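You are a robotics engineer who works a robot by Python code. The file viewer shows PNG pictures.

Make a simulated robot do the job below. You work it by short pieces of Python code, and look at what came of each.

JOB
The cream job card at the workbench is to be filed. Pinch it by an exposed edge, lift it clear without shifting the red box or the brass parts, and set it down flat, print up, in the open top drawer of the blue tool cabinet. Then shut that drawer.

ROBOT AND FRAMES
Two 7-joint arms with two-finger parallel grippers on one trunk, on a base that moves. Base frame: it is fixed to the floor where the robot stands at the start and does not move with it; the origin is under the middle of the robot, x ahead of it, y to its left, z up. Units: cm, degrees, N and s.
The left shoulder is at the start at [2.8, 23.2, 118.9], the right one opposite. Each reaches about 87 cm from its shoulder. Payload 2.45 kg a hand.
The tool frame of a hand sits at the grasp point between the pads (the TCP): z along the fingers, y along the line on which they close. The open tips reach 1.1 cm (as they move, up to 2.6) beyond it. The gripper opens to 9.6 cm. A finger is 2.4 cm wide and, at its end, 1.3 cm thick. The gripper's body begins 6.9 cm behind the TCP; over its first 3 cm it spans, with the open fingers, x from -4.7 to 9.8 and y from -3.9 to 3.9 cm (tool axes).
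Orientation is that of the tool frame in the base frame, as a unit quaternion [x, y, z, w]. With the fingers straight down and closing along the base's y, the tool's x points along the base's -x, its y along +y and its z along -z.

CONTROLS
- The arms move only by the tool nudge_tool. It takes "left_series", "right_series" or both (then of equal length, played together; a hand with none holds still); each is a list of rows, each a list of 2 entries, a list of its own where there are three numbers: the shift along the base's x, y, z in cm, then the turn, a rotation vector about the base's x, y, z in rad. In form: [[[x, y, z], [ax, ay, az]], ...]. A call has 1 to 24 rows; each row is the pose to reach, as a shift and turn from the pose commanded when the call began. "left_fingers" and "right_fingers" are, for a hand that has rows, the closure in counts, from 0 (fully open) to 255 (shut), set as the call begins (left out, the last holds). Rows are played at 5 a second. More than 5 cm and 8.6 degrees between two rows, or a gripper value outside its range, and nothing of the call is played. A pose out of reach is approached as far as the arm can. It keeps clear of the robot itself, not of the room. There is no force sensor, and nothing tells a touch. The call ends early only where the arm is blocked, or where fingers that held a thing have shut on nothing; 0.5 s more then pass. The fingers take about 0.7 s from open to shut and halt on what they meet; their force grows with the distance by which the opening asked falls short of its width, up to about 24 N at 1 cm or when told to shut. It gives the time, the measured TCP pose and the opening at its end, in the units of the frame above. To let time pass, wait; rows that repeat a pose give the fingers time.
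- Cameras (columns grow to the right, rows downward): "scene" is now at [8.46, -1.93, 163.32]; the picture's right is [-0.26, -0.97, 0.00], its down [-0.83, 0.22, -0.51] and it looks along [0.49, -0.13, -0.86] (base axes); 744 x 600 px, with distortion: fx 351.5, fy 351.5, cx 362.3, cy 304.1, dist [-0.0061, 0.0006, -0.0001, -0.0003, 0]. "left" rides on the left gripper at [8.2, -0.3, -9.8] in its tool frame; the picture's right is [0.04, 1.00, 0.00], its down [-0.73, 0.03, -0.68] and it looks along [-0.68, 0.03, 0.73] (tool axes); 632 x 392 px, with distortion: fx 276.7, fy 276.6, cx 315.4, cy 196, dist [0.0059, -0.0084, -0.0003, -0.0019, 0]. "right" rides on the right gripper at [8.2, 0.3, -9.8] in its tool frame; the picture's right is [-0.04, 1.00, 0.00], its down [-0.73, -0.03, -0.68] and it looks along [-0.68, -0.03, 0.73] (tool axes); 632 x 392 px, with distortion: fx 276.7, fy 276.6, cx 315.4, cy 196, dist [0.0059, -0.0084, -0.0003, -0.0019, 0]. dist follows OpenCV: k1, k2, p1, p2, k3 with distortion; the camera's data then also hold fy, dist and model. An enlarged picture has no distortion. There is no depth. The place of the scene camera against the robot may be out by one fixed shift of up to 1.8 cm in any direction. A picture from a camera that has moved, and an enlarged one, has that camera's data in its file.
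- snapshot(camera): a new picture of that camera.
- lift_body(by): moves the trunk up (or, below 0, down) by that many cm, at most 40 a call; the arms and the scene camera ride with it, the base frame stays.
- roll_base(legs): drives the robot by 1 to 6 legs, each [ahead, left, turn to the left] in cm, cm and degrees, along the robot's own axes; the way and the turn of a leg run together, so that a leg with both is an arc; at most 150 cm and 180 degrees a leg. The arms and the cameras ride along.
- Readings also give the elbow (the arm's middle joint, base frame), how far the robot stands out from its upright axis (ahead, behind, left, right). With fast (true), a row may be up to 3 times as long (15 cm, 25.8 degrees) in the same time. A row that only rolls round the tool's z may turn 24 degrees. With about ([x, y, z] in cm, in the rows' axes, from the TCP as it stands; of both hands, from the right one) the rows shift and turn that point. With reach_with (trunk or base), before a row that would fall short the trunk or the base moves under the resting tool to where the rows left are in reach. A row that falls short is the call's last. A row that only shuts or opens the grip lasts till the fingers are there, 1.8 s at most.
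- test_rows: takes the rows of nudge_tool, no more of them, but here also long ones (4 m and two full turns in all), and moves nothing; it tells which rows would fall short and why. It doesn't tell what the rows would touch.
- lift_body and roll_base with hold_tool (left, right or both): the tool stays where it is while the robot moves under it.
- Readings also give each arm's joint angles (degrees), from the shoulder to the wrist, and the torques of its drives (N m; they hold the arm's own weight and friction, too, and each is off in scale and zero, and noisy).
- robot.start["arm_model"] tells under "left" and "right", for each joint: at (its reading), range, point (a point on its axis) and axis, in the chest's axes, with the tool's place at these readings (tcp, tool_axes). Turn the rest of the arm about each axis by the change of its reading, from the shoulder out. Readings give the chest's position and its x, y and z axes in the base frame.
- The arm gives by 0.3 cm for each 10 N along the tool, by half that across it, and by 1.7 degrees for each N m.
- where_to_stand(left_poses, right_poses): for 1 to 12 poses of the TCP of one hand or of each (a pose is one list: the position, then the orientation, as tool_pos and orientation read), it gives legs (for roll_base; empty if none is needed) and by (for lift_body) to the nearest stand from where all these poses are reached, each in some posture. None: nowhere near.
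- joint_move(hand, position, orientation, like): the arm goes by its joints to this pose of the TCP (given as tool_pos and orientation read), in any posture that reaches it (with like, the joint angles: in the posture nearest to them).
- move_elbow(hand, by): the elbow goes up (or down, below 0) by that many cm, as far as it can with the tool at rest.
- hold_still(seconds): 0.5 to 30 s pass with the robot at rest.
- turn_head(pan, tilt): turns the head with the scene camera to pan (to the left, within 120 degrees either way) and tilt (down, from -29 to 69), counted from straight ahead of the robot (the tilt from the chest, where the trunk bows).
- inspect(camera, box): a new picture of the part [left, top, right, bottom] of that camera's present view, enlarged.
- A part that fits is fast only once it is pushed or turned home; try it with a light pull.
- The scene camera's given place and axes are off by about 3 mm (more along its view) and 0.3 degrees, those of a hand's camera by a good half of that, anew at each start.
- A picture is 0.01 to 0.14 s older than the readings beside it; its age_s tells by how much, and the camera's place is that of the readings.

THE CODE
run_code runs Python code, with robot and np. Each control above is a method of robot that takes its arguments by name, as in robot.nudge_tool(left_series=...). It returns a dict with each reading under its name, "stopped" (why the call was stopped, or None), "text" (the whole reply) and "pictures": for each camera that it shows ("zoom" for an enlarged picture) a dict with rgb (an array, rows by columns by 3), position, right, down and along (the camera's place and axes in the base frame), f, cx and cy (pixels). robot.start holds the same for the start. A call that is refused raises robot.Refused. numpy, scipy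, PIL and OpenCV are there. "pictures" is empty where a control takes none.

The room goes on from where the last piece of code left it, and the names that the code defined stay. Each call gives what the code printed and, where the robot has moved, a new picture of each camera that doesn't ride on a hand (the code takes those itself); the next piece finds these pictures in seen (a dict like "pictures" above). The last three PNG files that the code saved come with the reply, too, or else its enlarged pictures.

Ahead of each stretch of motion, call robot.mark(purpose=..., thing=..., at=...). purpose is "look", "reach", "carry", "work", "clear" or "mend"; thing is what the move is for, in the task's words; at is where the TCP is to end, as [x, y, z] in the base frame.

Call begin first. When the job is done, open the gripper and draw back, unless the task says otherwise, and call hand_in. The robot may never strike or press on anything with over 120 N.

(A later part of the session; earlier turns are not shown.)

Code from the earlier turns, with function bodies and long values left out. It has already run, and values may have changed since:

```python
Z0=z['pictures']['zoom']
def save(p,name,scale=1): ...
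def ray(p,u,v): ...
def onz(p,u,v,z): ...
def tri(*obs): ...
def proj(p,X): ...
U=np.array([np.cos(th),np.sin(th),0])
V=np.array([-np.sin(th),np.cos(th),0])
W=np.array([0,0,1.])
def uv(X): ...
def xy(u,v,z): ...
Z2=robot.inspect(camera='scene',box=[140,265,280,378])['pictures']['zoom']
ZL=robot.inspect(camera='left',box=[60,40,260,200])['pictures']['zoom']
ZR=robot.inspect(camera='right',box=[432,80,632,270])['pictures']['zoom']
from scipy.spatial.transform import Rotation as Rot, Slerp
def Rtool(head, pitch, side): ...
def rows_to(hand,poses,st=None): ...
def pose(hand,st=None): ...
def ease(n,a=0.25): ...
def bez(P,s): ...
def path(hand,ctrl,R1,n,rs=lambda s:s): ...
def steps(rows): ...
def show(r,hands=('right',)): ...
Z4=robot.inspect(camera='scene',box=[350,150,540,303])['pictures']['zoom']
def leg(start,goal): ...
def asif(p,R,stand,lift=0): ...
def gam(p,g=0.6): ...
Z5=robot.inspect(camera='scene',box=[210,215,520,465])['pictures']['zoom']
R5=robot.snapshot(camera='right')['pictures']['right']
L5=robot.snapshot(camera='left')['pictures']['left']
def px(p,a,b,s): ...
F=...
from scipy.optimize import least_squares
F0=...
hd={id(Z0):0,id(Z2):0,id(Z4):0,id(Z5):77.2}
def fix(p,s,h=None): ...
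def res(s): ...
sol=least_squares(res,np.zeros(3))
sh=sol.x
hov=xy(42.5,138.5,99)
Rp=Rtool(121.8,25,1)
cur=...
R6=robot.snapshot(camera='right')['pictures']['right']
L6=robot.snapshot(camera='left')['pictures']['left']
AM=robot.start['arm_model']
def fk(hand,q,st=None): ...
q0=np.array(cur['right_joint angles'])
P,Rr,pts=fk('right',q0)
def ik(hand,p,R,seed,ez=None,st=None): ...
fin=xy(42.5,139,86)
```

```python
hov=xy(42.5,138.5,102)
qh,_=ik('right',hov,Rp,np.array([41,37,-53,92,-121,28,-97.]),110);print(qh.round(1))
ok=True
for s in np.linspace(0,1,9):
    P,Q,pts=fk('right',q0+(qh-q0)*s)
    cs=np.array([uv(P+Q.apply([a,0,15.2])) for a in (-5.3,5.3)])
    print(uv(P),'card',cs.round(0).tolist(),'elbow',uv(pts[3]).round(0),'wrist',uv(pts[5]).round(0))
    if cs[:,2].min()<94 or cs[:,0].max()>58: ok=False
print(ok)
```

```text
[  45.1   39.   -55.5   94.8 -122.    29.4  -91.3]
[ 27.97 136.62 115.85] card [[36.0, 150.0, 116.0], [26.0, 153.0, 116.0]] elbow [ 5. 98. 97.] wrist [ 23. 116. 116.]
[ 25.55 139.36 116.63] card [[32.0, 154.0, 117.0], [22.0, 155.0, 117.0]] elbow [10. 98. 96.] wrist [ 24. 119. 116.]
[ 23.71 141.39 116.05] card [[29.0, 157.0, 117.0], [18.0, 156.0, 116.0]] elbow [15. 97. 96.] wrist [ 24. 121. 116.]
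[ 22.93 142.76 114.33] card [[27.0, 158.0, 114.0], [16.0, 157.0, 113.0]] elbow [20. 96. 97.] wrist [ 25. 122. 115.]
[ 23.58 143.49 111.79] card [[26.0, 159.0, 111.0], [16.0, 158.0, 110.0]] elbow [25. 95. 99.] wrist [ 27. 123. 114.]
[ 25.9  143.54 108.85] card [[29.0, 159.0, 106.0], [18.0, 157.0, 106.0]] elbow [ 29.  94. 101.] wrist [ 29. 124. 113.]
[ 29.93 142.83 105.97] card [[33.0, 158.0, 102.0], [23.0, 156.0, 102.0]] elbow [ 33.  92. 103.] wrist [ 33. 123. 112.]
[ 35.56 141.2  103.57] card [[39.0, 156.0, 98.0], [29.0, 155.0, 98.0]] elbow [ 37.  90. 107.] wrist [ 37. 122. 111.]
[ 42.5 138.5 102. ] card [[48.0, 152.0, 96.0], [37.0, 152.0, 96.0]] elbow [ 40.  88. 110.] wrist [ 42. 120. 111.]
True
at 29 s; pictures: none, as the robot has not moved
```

```python
boxes=dict(front=([22,97.2,78],[27.1,160.6,92.8]),side=([27,99,78],[56,100.5,91]),sideL=([27,157.5,78],[56,159,91]),bench=([36.5,-62,86],[101,87.5,90.2]),cab=([55.4,95,0],[103,163,96.7]),gauge=([58,63,90],[88,84,116]),bottles=([62,100,96],[100,160,119]))
def dbox(P,b): P=uv(P);return np.linalg.norm(np.maximum(0,np.maximum(np.array(b[0])-P,P-np.array(b[1]))))
def spheres(hand,q,st=None):
    P,Q,pts=fk(hand,q,st);a=(pts[2]-pts[1]);a/=np.linalg.norm(a);f=(pts[5]-pts[4]);f/=np.linalg.norm(f)
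    e1=pts[1]+a*((pts[3]-pts[1])@a);e2=pts[5]+f*((pts[3]-pts[5])@f)
    return [(pts[1]+(e1-pts[1])*s,4.8) for s in np.linspace(0,1,12)]+[(e2+(pts[5]-e2)*s,4.8) for s in np.linspace(0,1,12)]+[(pts[3],6.5),(pts[5],6)]
def clear(hand,q,st=None):
    return min((dbox(c,b)-r,n) for c,r in spheres(hand,q,st) for n,b in boxes.items())
print('now',clear('right',q0))
for lift in (0,5,8):
    st=dict(cur);st['chest position']=np.array(cur['chest position'])+[0,0,lift]
    for hz,ez in ((104,116),(104,124),(112,120),(112,128),(118,128)):
        q,e_=ik('right',xy(42.5,137,hz),Rp,np.array([55,40,-65,95,-125,25,-85.]),ez,st)
        c=min(clear('right',q0+(q-q0)*s,st) for s in np.linspace(0,1,21))
        print(lift,hz,ez,q.round(0),round(e_,2),round(c[0],1),c[1])
    for ez in (104,108,112,116):
        q,e_=ik('right',fin,Rp,np.array([40,30,-60,65,-100,15,-120.]),ez,st);print('  fin',ez,q.round(0),round(e_,2),clear('right',q,st))
```

```text
now (np.float64(8.940047307051028), 'front')
0 104 116 [  58.   47.  -73.   99. -126.   22.  -75.] 0.0 -2.0 front
0 104 124 [  81.   47. -104.   99. -159.   11.  -27.] 0.01 -0.7 front
0 112 120 [  67.   49.  -73.  104. -120.   29.  -73.] 0.0 -1.6 front
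0 112 128 [  90.   49. -103.  104. -132.   16.  -48.] 0.0 -0.6 front
0 118 128 [  88.   51.  -91.  106. -114.   25.  -65.] 0.0 -0.7 front
  fin 104 [  35.   28.  -55.   71.  -94.   16. -134.] 0.0 (np.float64(3.5169044722180116), 'side')
  fin 108 [  46.   32.  -76.   71.  -73.    5. -141.] 0.01 (np.float64(6.027529727504796), 'side')
  fin 112 [  57.   33.  -96.   71. -103.   -6.  -97.] 0.0 (np.float64(6.899999999999999), 'cab')
  fin 116 [  68.   30. -117.   71.  -85.  -17. -101.] 0.0 (np.float64(6.899999999999999), 'cab')
5 104 116 [  46.   42.  -63.   94. -123.   22.  -88.] 0.0 2.2 front
5 104 124 [  69.   45.  -95.   94. -157.    9.  -37.] 0.01 3.4 front
5 112 120 [  55.   46.  -64.  101. -122.   29.  -80.] 0.0 2.6 front
5 112 128 [  77.   49.  -94.  101. -135.   16.  -53.] 0.0 3.6 front
5 118 128 [  75.   50.  -82.  105. -120.   25.  -68.] 0.0 3.5 front
  fin 104 [  24.   12.  -24.   59.  -99.   31. -161.] 0.0 (np.float64(2.8900780230112133), 'front')
  fin 108 [  35.   23.  -56.   59.  -65.   15. -166.] 0.01 (np.float64(5.9172571117800485), 'side')
  fin 112 [  46.   27.  -82.   59.    6.    8. -219.] 0.02 (np.float64(6.890000000000001), 'cab')
  fin 116 [  58.   26. -107.   59. -111.  -16.  -83.] 0.0 (np.float64(6.899999999999999), 'cab')
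8 104 116 [  40.   39.  -56.   91. -119.   23.  -99.] 0.0 4.8 front
8 104 124 [  62.   44.  -89.   91. -151.    8.  -48.] 0.01 5.9 front
8 112 120 [  48.   43.  -58.   99. -122.   29.  -86.] 0.0 5.3 front
8 112 128 [  70.   48.  -89.   99. -136.   15.  -58.] 0.0 6.2 front
8 118 128 [  68.   49.  -77.  103. -122.   25.  -71.] 0.0 6.1 front
  fin 104 [  23.   -0.   -1.   52. -110.   41. -175.] 0.43 (np.float64(2.7930560382496905), 'front')
  fin 108 [  28.   13.  -33.   50.  -81.   27. -174.] 0.0 (np.float64(6.015012713815927), 'front')
  fin 112 [  39.   22.  -69.   50.  -23.   14. -202.] 0.01 (np.float64(6.899999999999999), 'cab')
  fin 116 [  52.   23. -100.   50. -132.  -17.  -68.] 0.0 (np.float64(6.909999999999997), 'cab')
at 29 s; pictures: none, as the robot has not moved
```

```python
hov=xy(42.5,139,101)
robot.mark(purpose='carry',thing='cream job card',at=hov.round(1).tolist())
cur=robot.lift_body(by=7);show(cur)
q0=np.array(cur['right_joint angles'])
qh,e_=ik('right',hov,Rp,np.array([50,40,-65,90,-125,20,-85.]),119);print(qh.round(1),e_)
c=min(clear('right',q0+(qh-q0)*s) for s in np.linspace(0,1,21))
cc=min(min(dbox(fk('right',q0+(qh-q0)*s)[0]+fk('right',q0+(qh-q0)*s)[1].apply([a,0,15.2]),b) for a in (-5.3,0,5.3) for b in boxes.values()) for s in np.linspace(0,1,21))
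print(c,cc)
if c[0]>3 and cc>3:
    cur=robot.joint_move(hand='right',position=hov.tolist(),orientation=Rp.as_quat().tolist(),like=qh.tolist());show(cur)
R6=robot.snapshot(camera='right')['pictures']['right'];save(gam(R6),'r6.png',2)
L6=robot.snapshot(camera='left')['pictures']['left'];save(gam(L6),'l6.png',2)
```

```text
stopped None t 30.0 base [-59.48, 82.43, 77.2] chest [-59.59, 82.93, 135.86]
right [-48.15, 131.18, 122.62] uv [ 28.2  136.86 122.62] open 0.07 q [6.7, -5.6, -19.5, 127.1, -163.8, 46.9, -104.4] elbow uv [ 12.42  94.11 102.29]
  axes uv x,y,z [[-0.975, 0.221, -0.003], [-0.003, -0.0, 1.0], [0.221, 0.975, 0.001]]
[  52.4   38.4  -77.5   83.9 -124.4   10.7  -83.1] 0.0003159988452427758
(np.float64(3.9732833078614282), 'front') 4.546482156568964
stopped None t 32.8 base [-59.48, 82.43, 77.2] chest [-59.44, 83.02, 135.69]
right [-37.17, 140.54, 101.07] uv [ 42.47 139.03 101.07] open 0.07 q [50.6, 38.8, -74.5, 85.6, -125.1, 12.5, -84.2] elbow uv [ 40.26  89.63 118.5 ]
  axes uv x,y,z [[-1.0, -0.003, -0.002], [-0.003, 0.423, 0.906], [-0.002, 0.906, -0.423]]
at 33 s; pictures: scene, r6.png, l6.png
```

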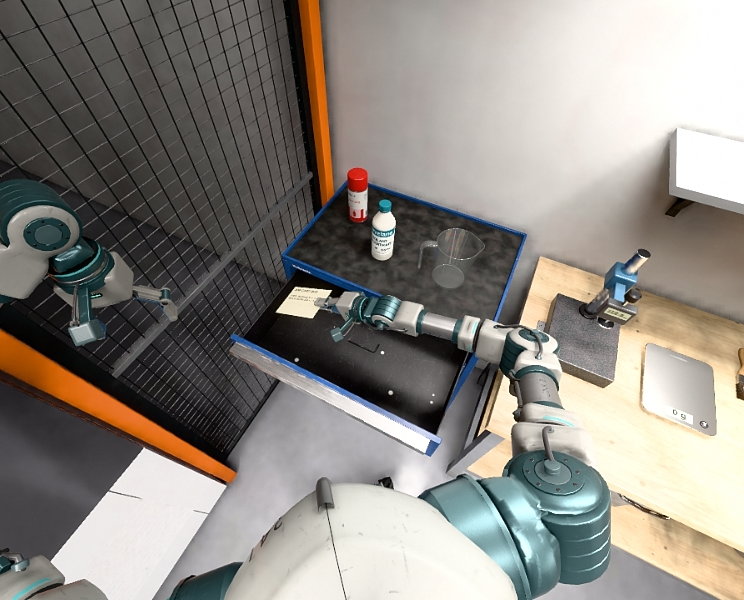

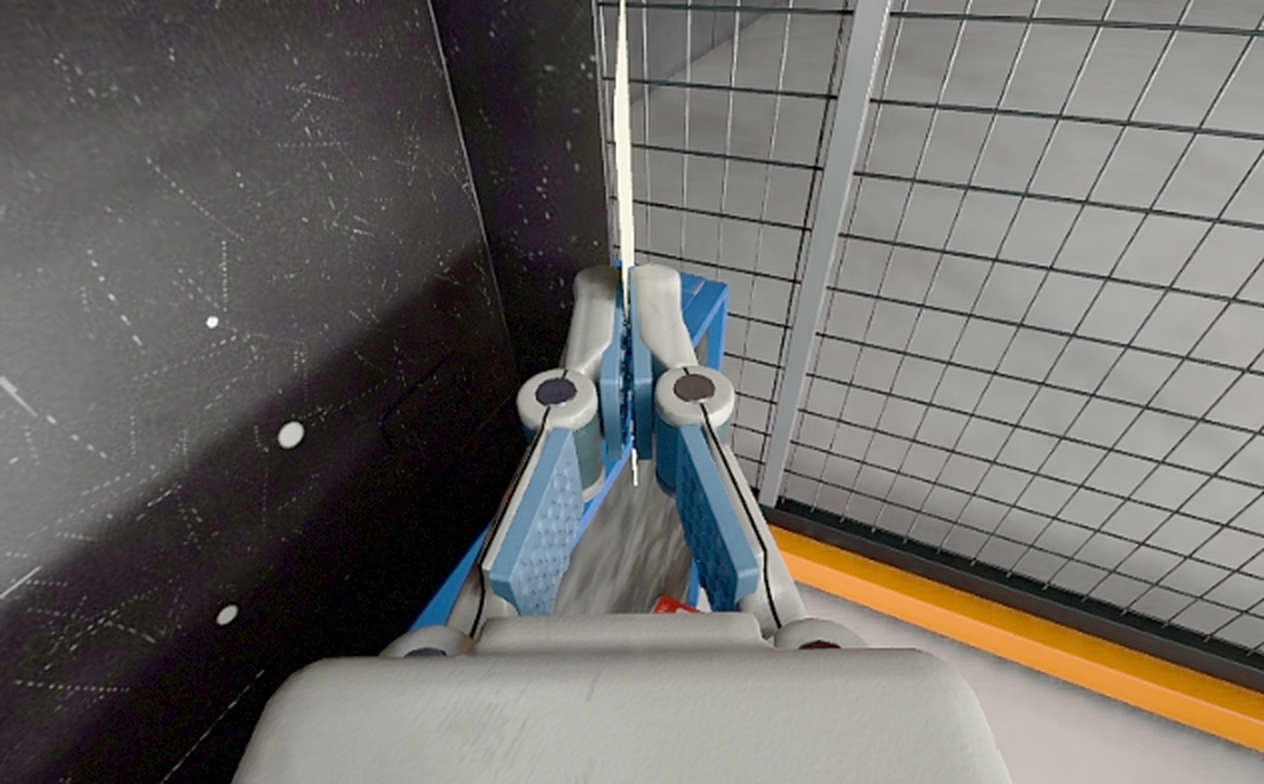

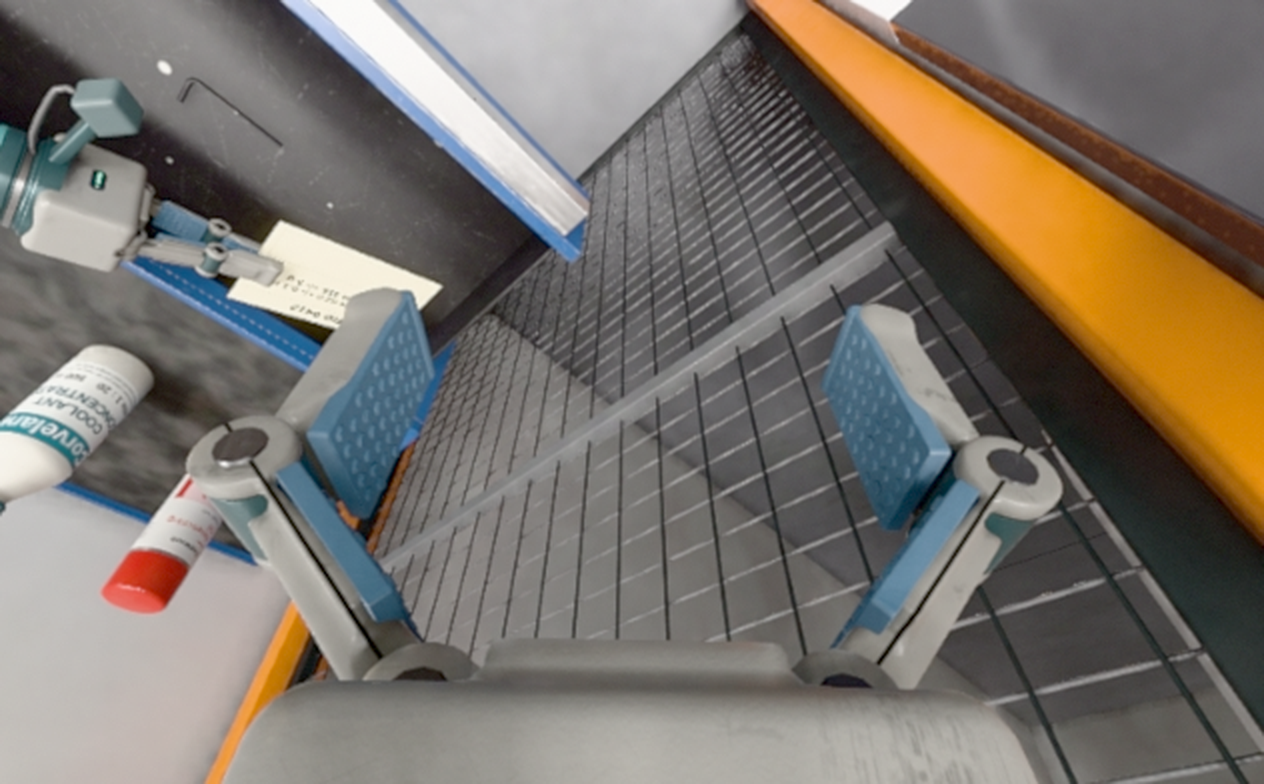

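```python
for n,o in dict(dotA=[px(R5,121,578,2),px(R6,291,434,2)],dotS=[px(R5,20,542,2),px(R6,212,322,2)],dotB=[px(R5,139,711,2),px(R6,227,615,2)]).items():
    X,e=tri(*o);X2,e2=tri(*([(fix(p,sh),a,b) for p,a,b in F[n]]+[o[1]]));print(n,uv(X),e,uv(X2),e2)
print('left wall foot',uv(onz(R6,432/2,10/2,79.6)),uv(onz(R6,485/2,232/2,79.6)))
robot.mark(purpose='carry',thing='cream job card',at=xy(42.5,139,86.2).round(1).tolist())
cur=robot.lift_body(by=-10);show(cur)
print(clear('right',np.array(cur['right_joint angles'])))
R7=robot.snapshot(camera='right')['pictures']['right'];save(gam(R7),'r7.png',2)
L7=robot.snapshot(camera='left')['pictures']['left'];save(gam(L7),'l7.png',2)
```

```text
dotA [ 54.26 140.19  80.93] [0.07, 0.07] [ 55.83 140.65  79.4 ] [0.24, 0.09, 0.16, 0.09, 0.07, 0.34]
dotS [ 47.37 140.18  80.59] [0.07, 0.07] [ 48.33 140.54  79.35] [0.11, 0.15, 0.19, 0.13, 0.33]
dotB [ 58.9  132.81  82.25] [0.05, 0.05] [ 62.21 133.13  79.43] [0.14, 0.07, 0.13, 0.08, 0.23]
left wall foot [ 39.01 159.17  79.6 ] [ 52.35 159.24  79.6 ]
stopped None t 34.6 base [-59.47, 82.44, 77.2] chest [-59.47, 83.12, 125.85]
right [-37.17, 140.53, 91.18] uv [ 42.46 139.02  91.18] open 0.07 q [43.8, 36.8, -63.1, 86.2, -120.0, 18.1, -96.3] elbow uv [ 38.84  88.93 105.76]
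  axes uv x,y,z [[-1.0, -0.003, -0.002], [-0.003, 0.423, 0.906], [-0.002, 0.906, -0.423]]
(np.float64(6.625944162300111), 'side')
at 35 s; pictures: scene, r7.png, l7.png
```

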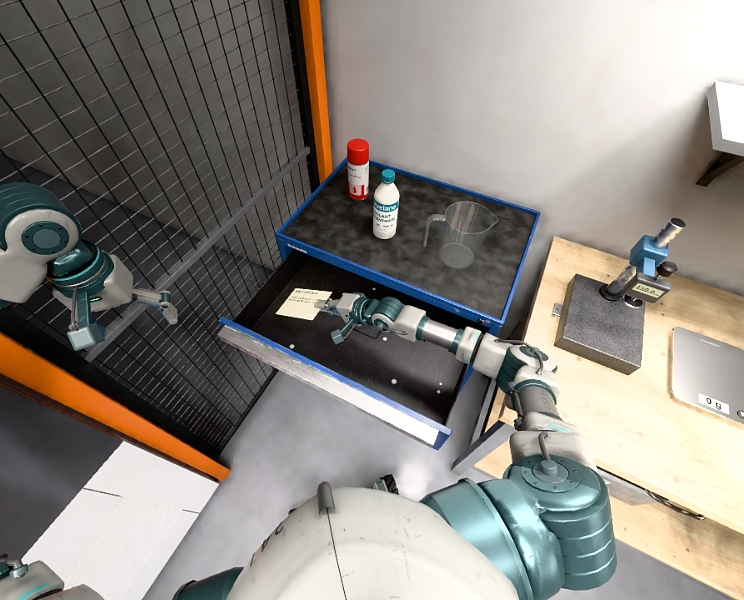

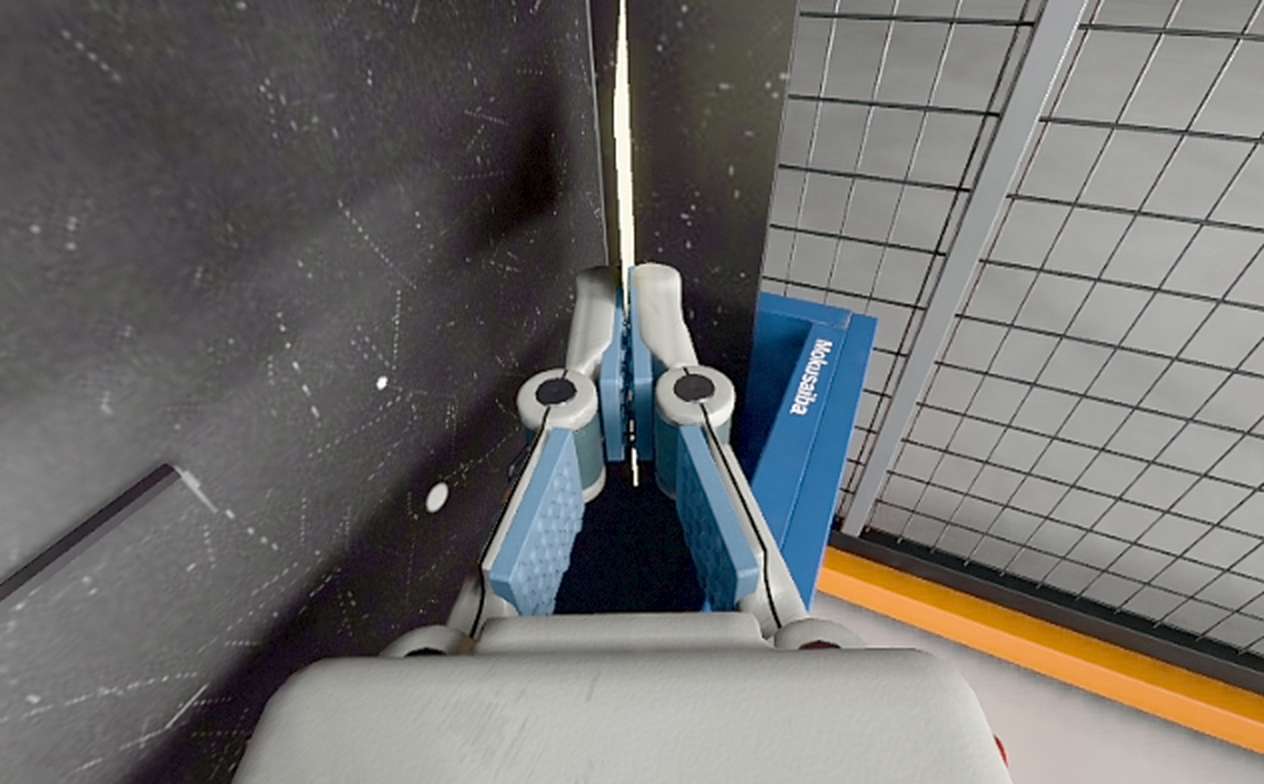

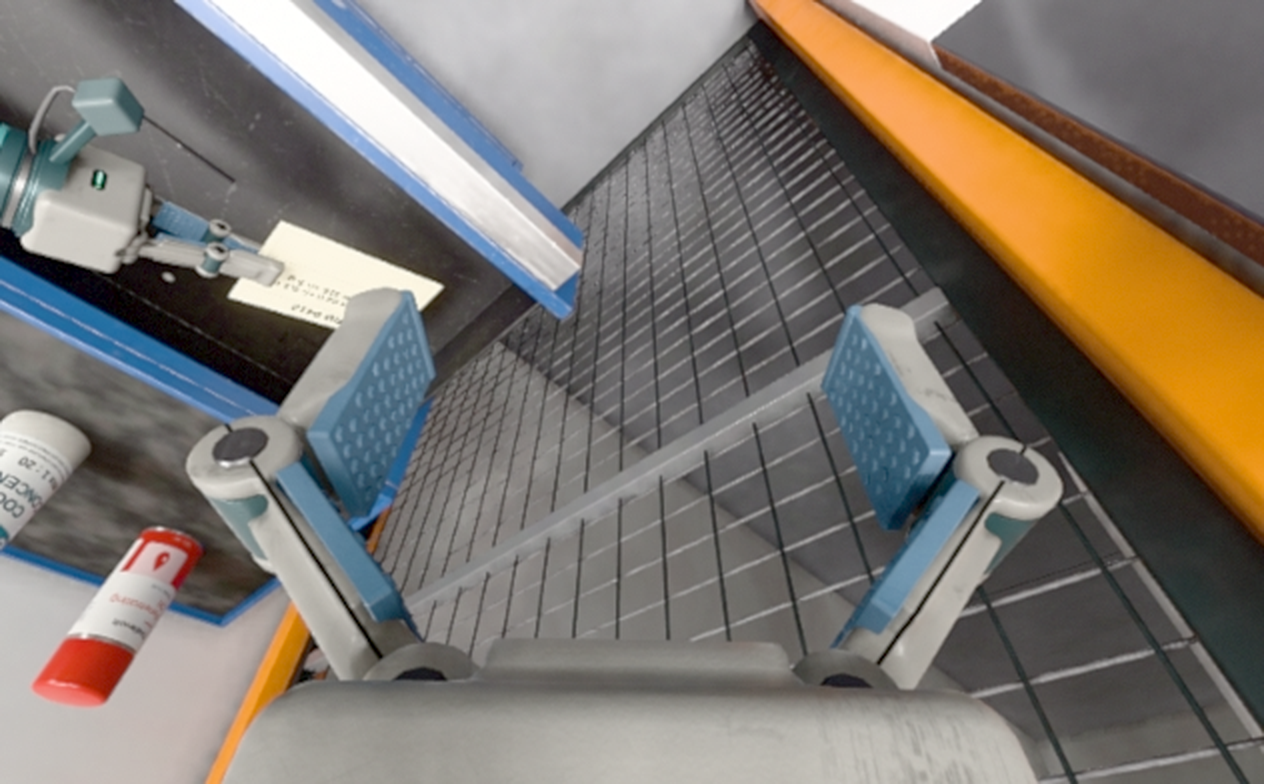

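```python
for n,o in dict(dotA=[px(R7,437,497,2),px(R6,291,434,2)],dotS=[px(R7,382,382,2),px(R6,212,322,2)],scr=[px(R7,315,413,2),px(R6,138,340,2)],scr2=[px(R7,281,317,2),px(R6,92,254,2)]).items():
    X,e=tri(*o);print(n,uv(X),e)
p,Rn=pose('right')
for a in (-5.25,5.25): 
    c=p+Rn.apply([a,0,15.15]);print(uv(c),proj(L7,c)*2,proj(R7,c)*2)
c=p+Rn.apply([5.25,0,0.3]);print(proj(L7,c)*2)
```

```text
dotA [ 55.07 140.43  79.92] [0.11, 0.11]
dotS [ 47.75 140.3   79.91] [0.09, 0.09]
scr [ 46.8  137.56  80.02] [0.13, 0.13]
scr2 [ 43.37 138.17  79.9 ] [0.11, 0.11]
[ 47.69 152.77  84.79] [383.79910261 341.12008549] [636.28942661 250.50170879]
[ 37.19 152.74  84.76] [439.58606666 285.3711449 ] [626.51921654  -7.87475248]
[278.34121416 220.26750326]
at 35 s; pictures: none, as the robot has not moved
```

```python
zf=79.85;pit=27
Rq=Rtool(121.8,pit,1)
fin=xy(42.5,140.5,zf+0.15+15.15*np.sin(np.radians(pit)))
robot.mark(purpose='carry',thing='cream job card',at=fin.round(1).tolist())
rows=rows_to('right',path('right',[fin],Rq,6))
cur=robot.nudge_tool(right_series=rows);show(cur);print(clear('right',np.array(cur['right_joint angles'])))
R8=robot.snapshot(camera='right')['pictures']['right'];save(gam(R8),'r8.png',2)
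L8=robot.snapshot(camera='left')['pictures']['left'];save(gam(L8),'l8.png',2)
```

```text
stopped None t 36.1 base [-59.48, 82.43, 77.2] chest [-59.48, 83.15, 125.85]
right [-37.95, 141.9, 86.8] uv [ 42.52 140.6   86.8 ] open 0.07 q [45.7, 32.5, -68.5, 76.9, -113.2, 13.8, -102.8] elbow uv [ 38.14  91.51 105.11]
  axes uv x,y,z [[-1.0, 0.002, 0.005], [0.005, 0.449, 0.893], [-0.0, 0.893, -0.449]]
(np.float64(5.236558174992068), 'side')
at 36 s; pictures: scene, r8.png, l8.png
```

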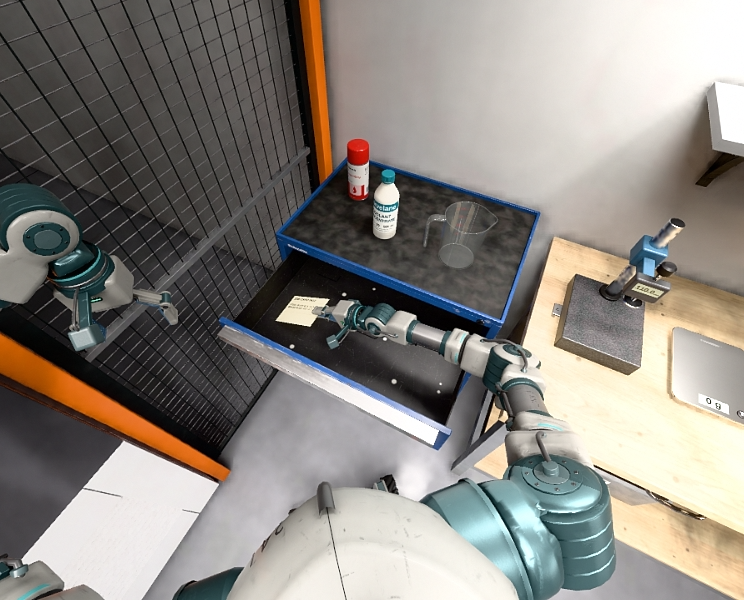

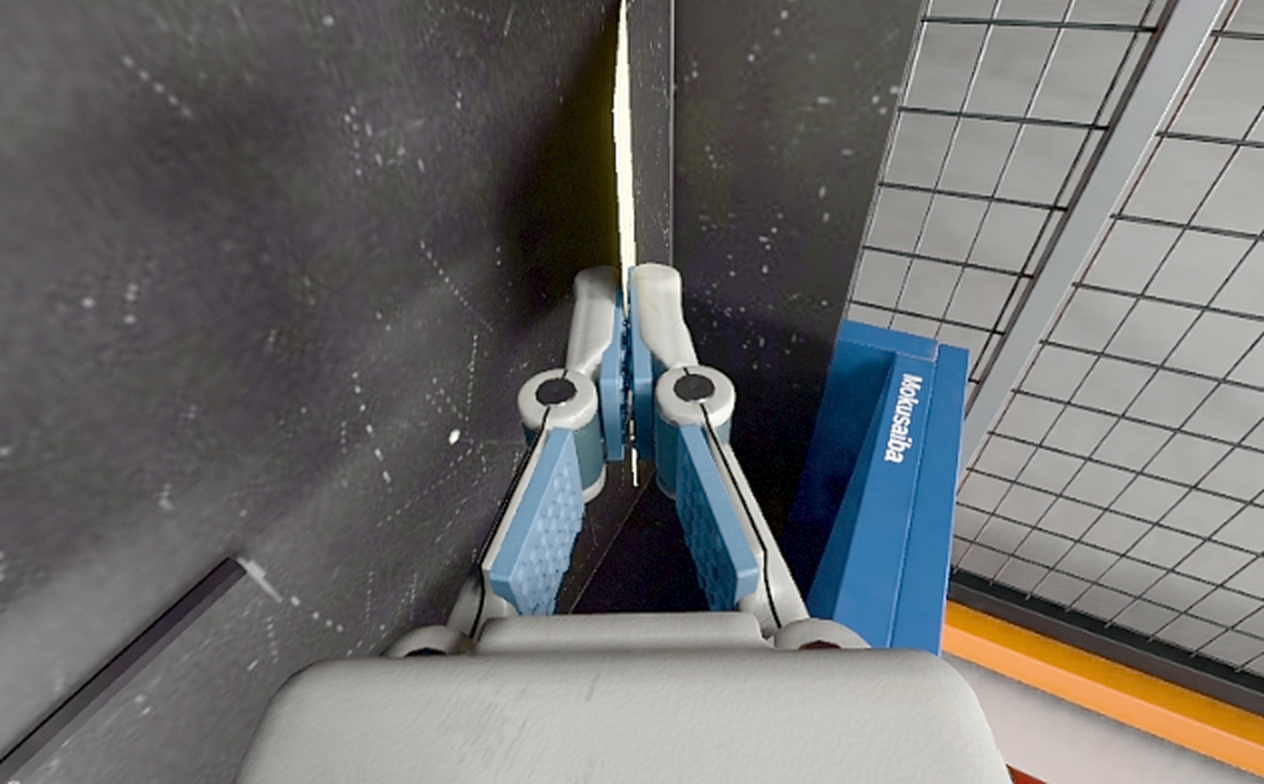

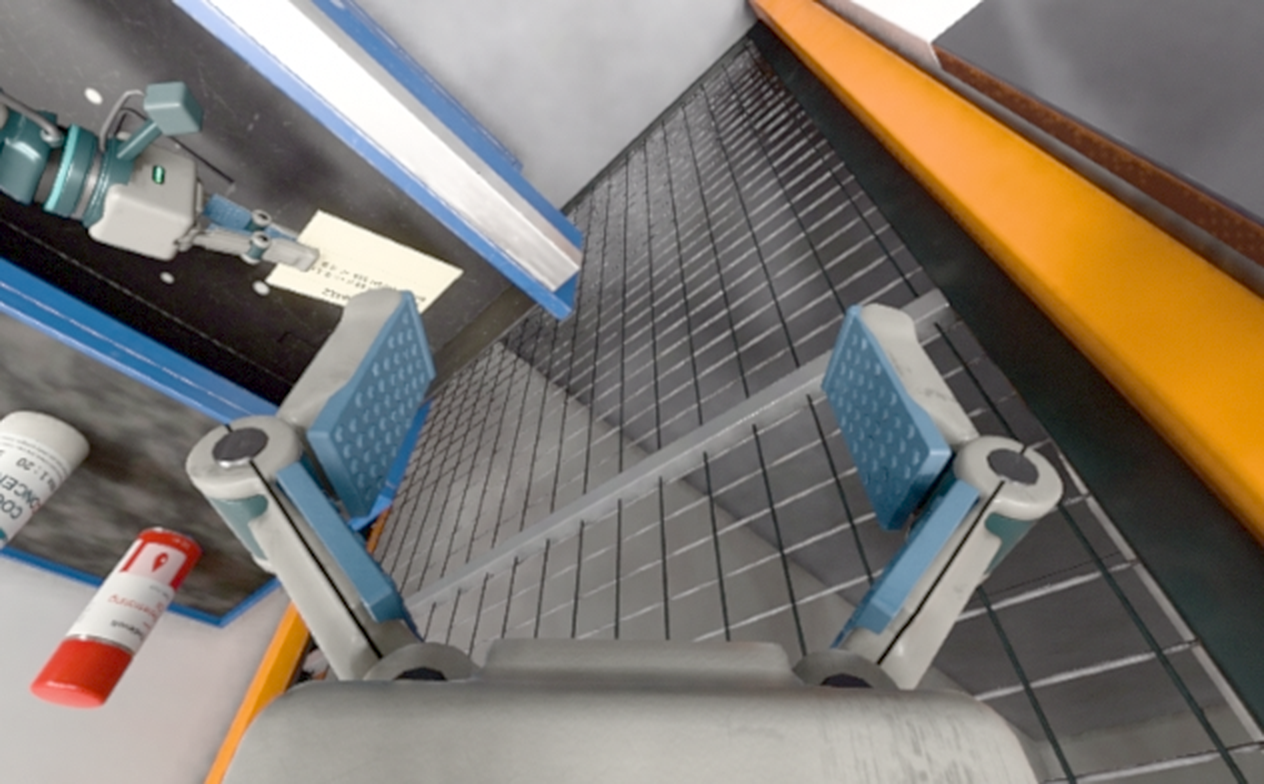

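```python
tipo=np.array([0,-2.75,2.2])
p,Rn=pose('right');t0=uv(p+Rn.apply(tipo));print(t0)
wp=[(0,-.5,28),(0,-1.1,30),(-.1,-1.6,32),(-.4,-1.85,34),(-1.0,-1.9,35.5),(-1.7,-1.9,36.5),(-2.4,-1.9,37),(-3.2,-1.9,37),(-4.0,-1.7,37)]
ps=[]
for dv,dz,a in wp:
    R=Rtool(121.8,a,1);ps.append((xy(t0[0],t0[1]+dv,t0[2]+dz)-R.apply(tipo),R))
print(uv(ps[-1][0]),robot.test_rows(right_series=rows_to('right',ps))['text'])
robot.mark(purpose='clear',thing='cream job card',at=ps[-1][0].round(1).tolist())
cur=robot.nudge_tool(right_series=[[[0,0,0],[0,0,0]]],right_fingers=108);show(cur)
R9=robot.snapshot(camera='right')['pictures']['right'];save(gam(R9),'r9.png',1)
cur=robot.nudge_tool(right_series=rows_to('right',ps));show(cur)
R10=robot.snapshot(camera='right')['pictures']['right'];save(gam(R10),'r10.png',2)
L10=robot.snapshot(camera='left')['pictures']['left'];save(gam(L10),'l10.png',2)
```

```text
[ 42.51 141.33  83.35]
[ 42.51 137.23  85.17] every row is in reach
stopped None t 36.9 base [-59.48, 82.43, 77.2] chest [-59.48, 83.16, 125.85]
right [-37.99, 141.88, 86.69] uv [ 42.48 140.6   86.69] open 5.57 q [45.8, 32.5, -68.8, 76.8, -112.8, 13.7, -103.1] elbow uv [ 37.84  91.2  105.24]
  axes uv x,y,z [[-1.0, 0.003, 0.005], [0.006, 0.452, 0.892], [-0.0, 0.892, -0.452]]
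stopped None t 39.7 base [-59.48, 82.43, 77.2] chest [-59.47, 83.15, 125.85]
right [-35.99, 139.04, 85.2] uv [ 42.68 137.13  85.2 ] open 5.57 q [45.6, 35.9, -67.9, 82.1, -120.8, 25.6, -94.5] elbow uv [ 39.17  89.75 106.25]
  axes uv x,y,z [[-1.0, -0.002, -0.001], [-0.002, 0.602, 0.799], [-0.001, 0.799, -0.602]]
at 40 s; pictures: scene, r9.png, r10.png, l10.png
```

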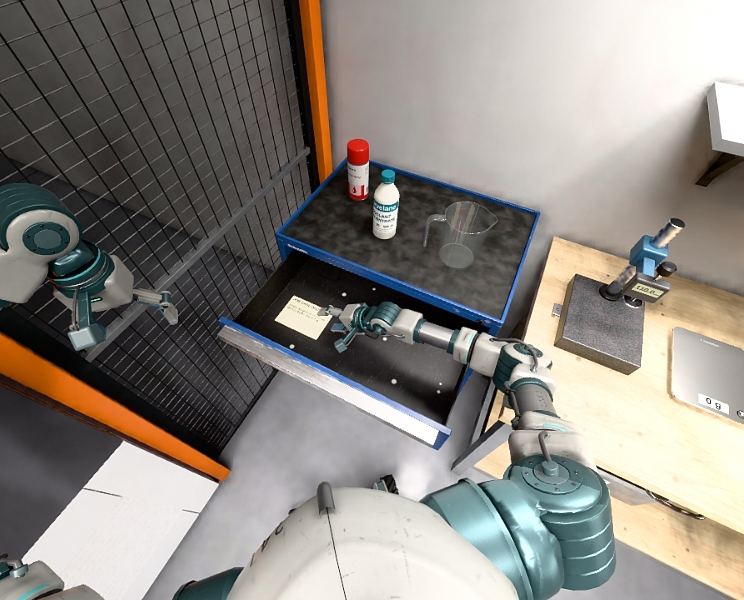

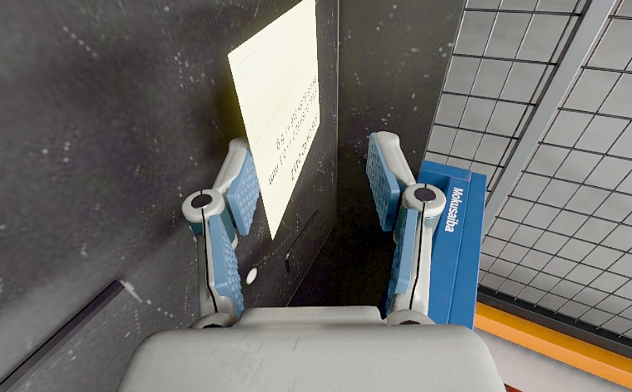

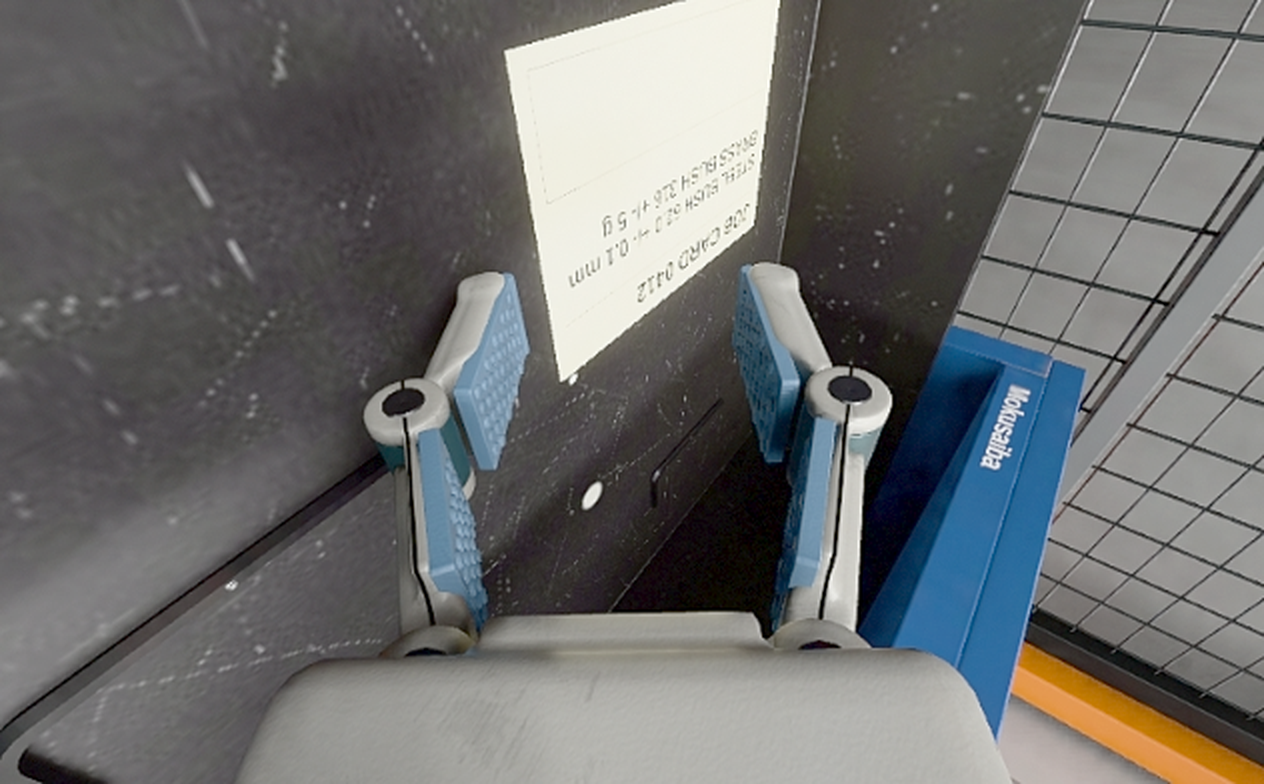

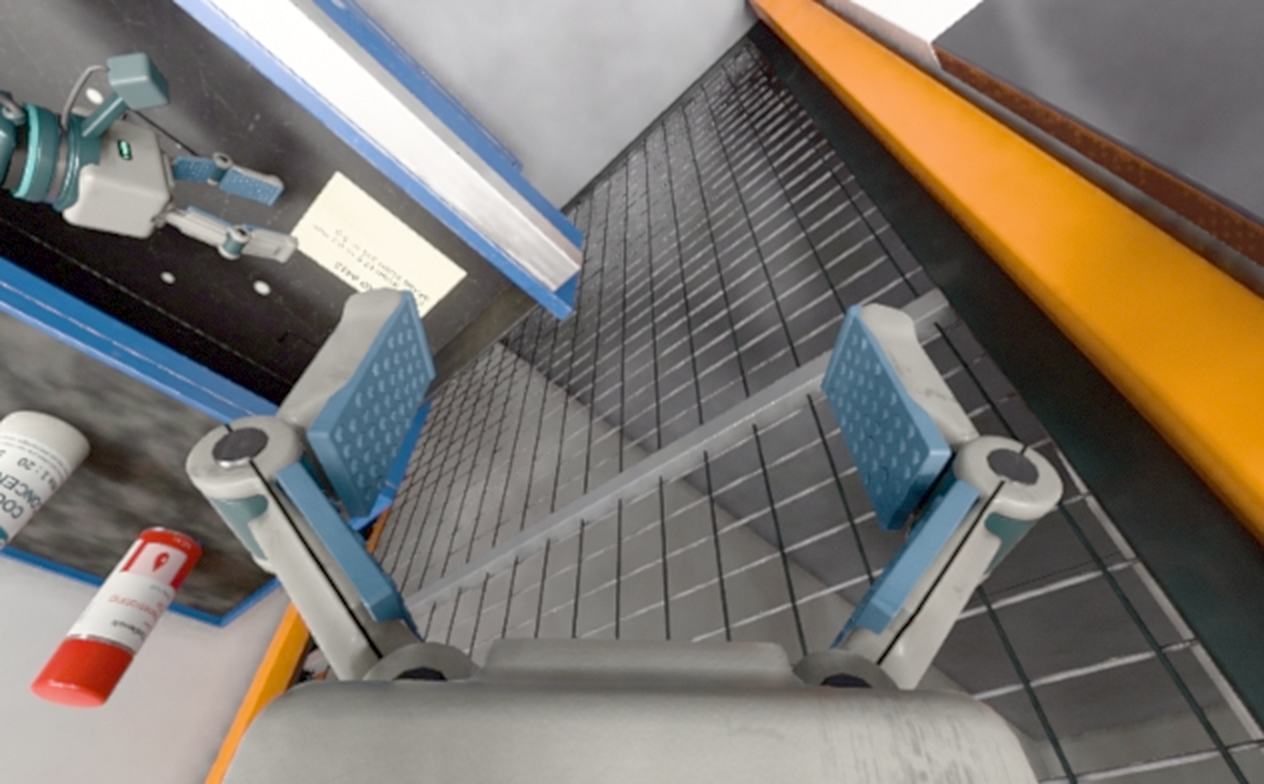

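```python
print('card',[uv(onz(R10,a/2,b/2,79.9)).tolist() for a,b in [(504,50),(559,382),(754,228)]],[uv(onz(L10,a/2,b/2,79.9)).tolist() for a,b in [(337,171),(467,273)]])
print('lip',uv(tri((fix(Z4,sh),246/1.5,683/1.5),(fix(Z2,sh),215/1.5,845/1.5))[0]))
o,d=ray(fix(Z4,sh),246/1.5,683/1.5);print(uv(o+d*(99.8-o@V)/(d@V)))
o,d=ray(fix(Z4,sh),300/1.5,852/1.5);print('panel foot',uv(o+d*(97.3-o@V)/(d@V)))
a=np.radians(28);zt=np.cos(a)*U-np.sin(a)*W
Rl=Rot.from_matrix(np.c_[np.cross(V,zt),V,zt])
lpre=xy(18,125,86.3);rup=xy(40,114,116)
n=20
lp=path('left',[xy(10,147,108),xy(13,130,88),lpre],Rl,n)
rp=path('right',[xy(42.5,135,101),xy(42,128,114),rup],Rtool(121.8,45,1),n)
lr=rows_to('left',lp);rr=rows_to('right',rp);print(steps(lr),steps(rr))
print(robot.test_rows(left_series=lr,right_series=rr)['text'])
print(robot.test_rows(left_series=rows_to('left',lp+[(xy(35,125,86.3),Rl),(xy(50,125,86.3),Rl),(xy(53.5,125,86.3),Rl)]),right_series=rr+[rr[-1]]*3)['text'])
```

```text
card [[37.13, 139.54, 79.9], [47.5, 139.51, 79.9], [47.72, 154.39, 79.9]] [[37.1, 139.82, 79.9], [36.96, 154.85, 79.9]]
lip [21.8  97.41 91.86]
[22.34 99.8  89.92]
panel foot [25.85 97.3  78.54]
(np.float64(3.6), np.float64(4.9)) (np.float64(2.89), np.float64(0.52))
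every row is in reach
every row is in reach
at 40 s; pictures: scene
```

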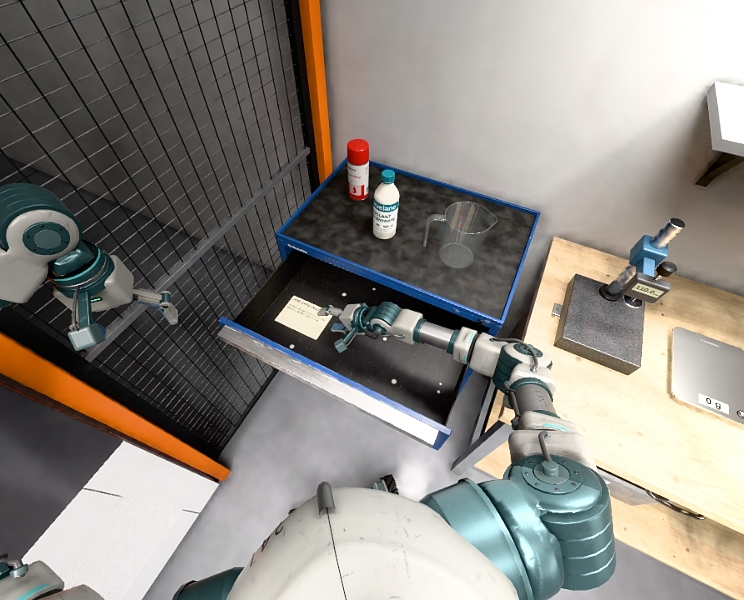

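```python
rup=xy(41,119,114)
rr=rows_to('right',path('right',[xy(42.5,135,100),xy(42,130,112),rup],Rtool(121.8,42,1),n))
robot.mark(purpose='reach',thing='top drawer of the blue tool cabinet',at=lpre.round(1).tolist())
cur=robot.nudge_tool(left_series=lr,right_series=rr,left_fingers=255);show(cur,('left','right'))
print(clear('right',np.array(cur['right_joint angles'])))
R11=robot.snapshot(camera='right')['pictures']['right'];save(gam(R11),'r11.png',2)
L11=robot.snapshot(camera='left')['pictures']['left'];save(gam(L11),'l11.png',2)
```

```text
stopped None t 44.8 base [-59.48, 82.43, 77.2] chest [-59.27, 83.01, 125.84]
left [-50.79, 115.61, 86.47] uv [ 17.76 125.02  86.47] open 0.0 q [36.0, 39.7, -92.9, 122.8, -23.3, -45.4, 70.5] elbow uv [-24.53 144.76 103.05]
  axes uv x,y,z [[-0.473, -0.0, -0.881], [-0.003, 1.0, 0.002], [0.881, 0.004, -0.473]]
right [-27.97, 122.73, 114.05] uv [ 40.9  119.05 114.05] open 5.57 q [60.3, 73.3, -51.7, 128.9, -98.8, 54.9, -80.1] elbow uv [ 41.78  72.41 121.57]
  axes uv x,y,z [[-1.0, 0.003, -0.001], [0.002, 0.671, 0.741], [0.003, 0.741, -0.671]]
(np.float64(9.224139902325561), 'gauge')
at 45 s; pictures: scene, r11.png, l11.png
```

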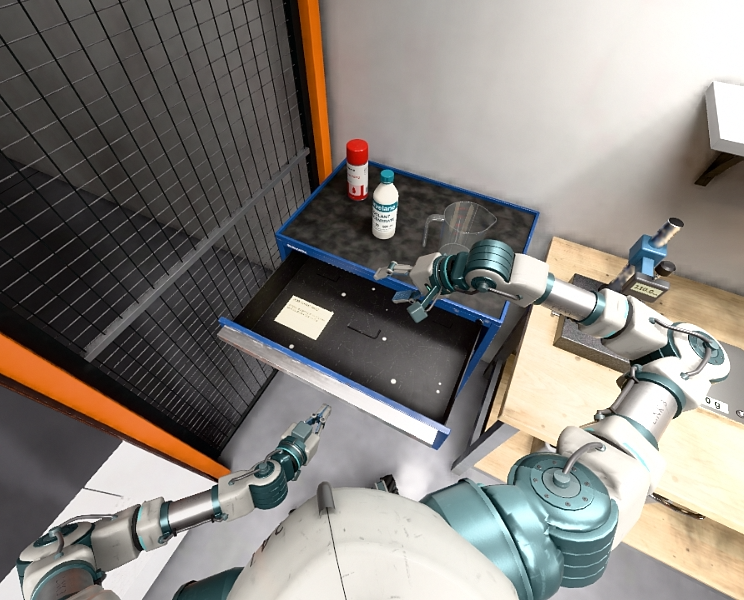

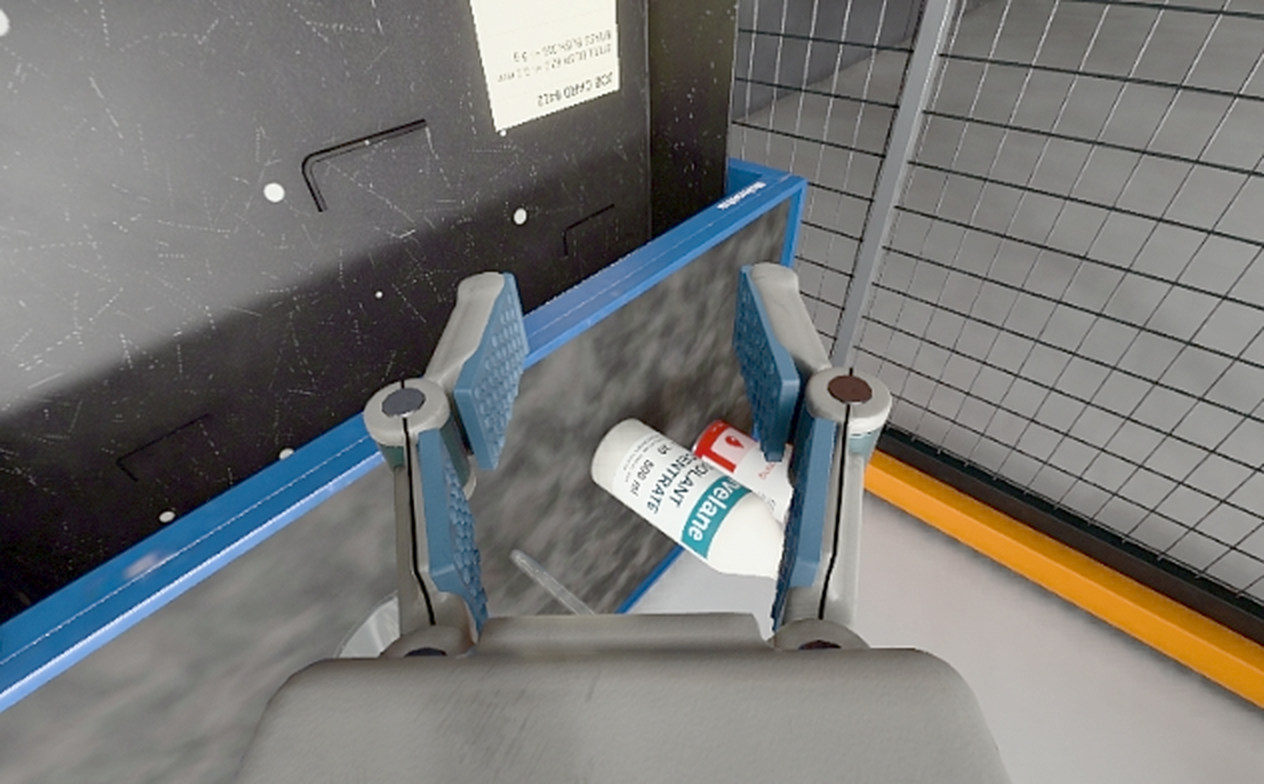

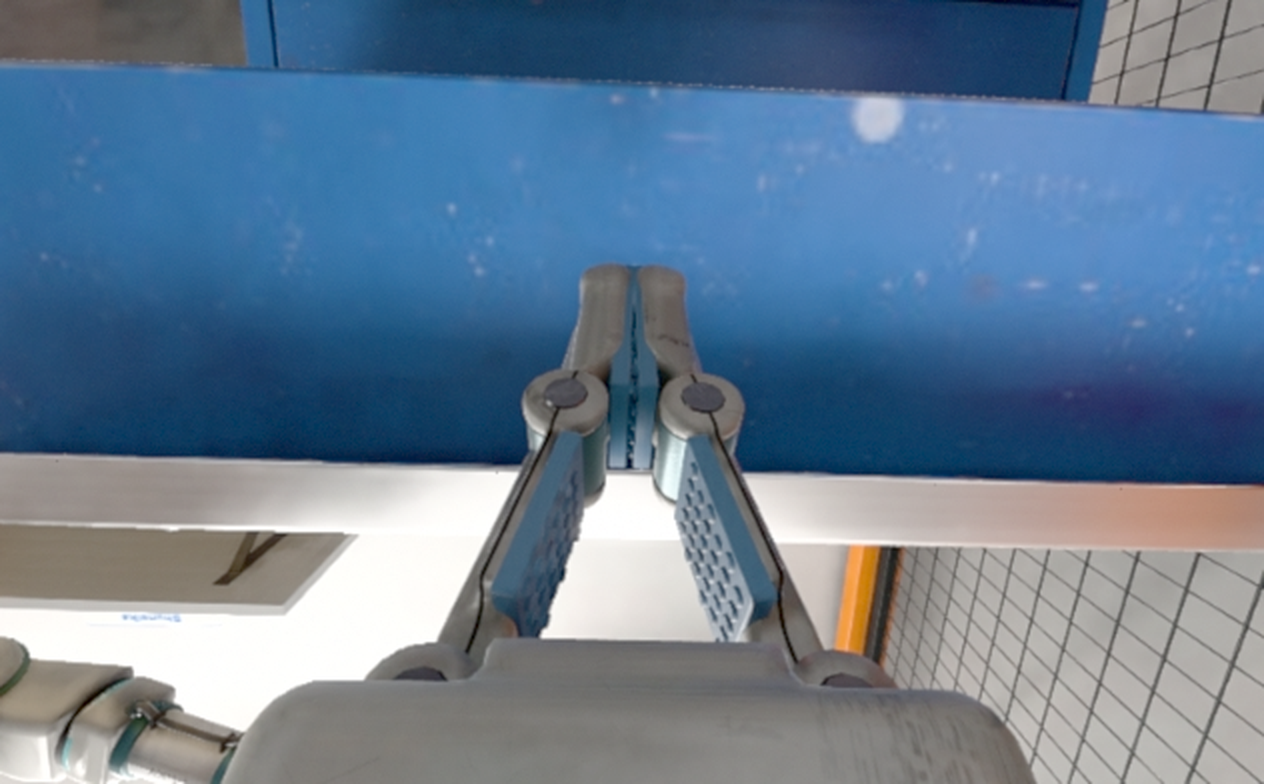

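```python
tgt=xy(50,125,86.3)
robot.mark(purpose='work',thing='top drawer of the blue tool cabinet',at=xy(52.4,125,86.3).round(1).tolist())
tq0=cur['left_joint torques']
rows=rows_to('left',path('left',[tgt],Rl,24));print(steps(rows),robot.test_rows(left_series=rows)['text'])
cur=robot.nudge_tool(left_series=rows);show(cur,('left',));print(cur['left_joint torques'])
R12=robot.snapshot(camera='right')['pictures']['right'];save(gam(R12),'r12.png',2)
L12=robot.snapshot(camera='left')['pictures']['left'];save(gam(L12),'l12.png',1)
Z12=robot.inspect(camera='scene',box=[255,215,525,400])['pictures']['zoom'];save(gam(Z12,.8),'z12.png',2)
```

```text
(np.float64(1.74), np.float64(0.02)) every row is in reach
stopped None t 49.8 base [-59.48, 82.43, 77.2] chest [-59.18, 83.01, 125.82]
left [-23.43, 132.7, 86.28] uv [ 50.01 125.13  86.28] open 0.0 q [55.7, -8.0, -91.0, 54.2, 2.3, -23.2, 64.4] elbow uv [  2.73 133.63 106.37]
  axes uv x,y,z [[-0.469, 0.005, -0.883], [0.001, 1.0, 0.005], [0.883, 0.001, -0.469]]
[19.69, -8.6, 6.13, 4.3, -0.54, 1.26, 0.02]
at 50 s; pictures: scene, r12.png, l12.png, z12.png
```

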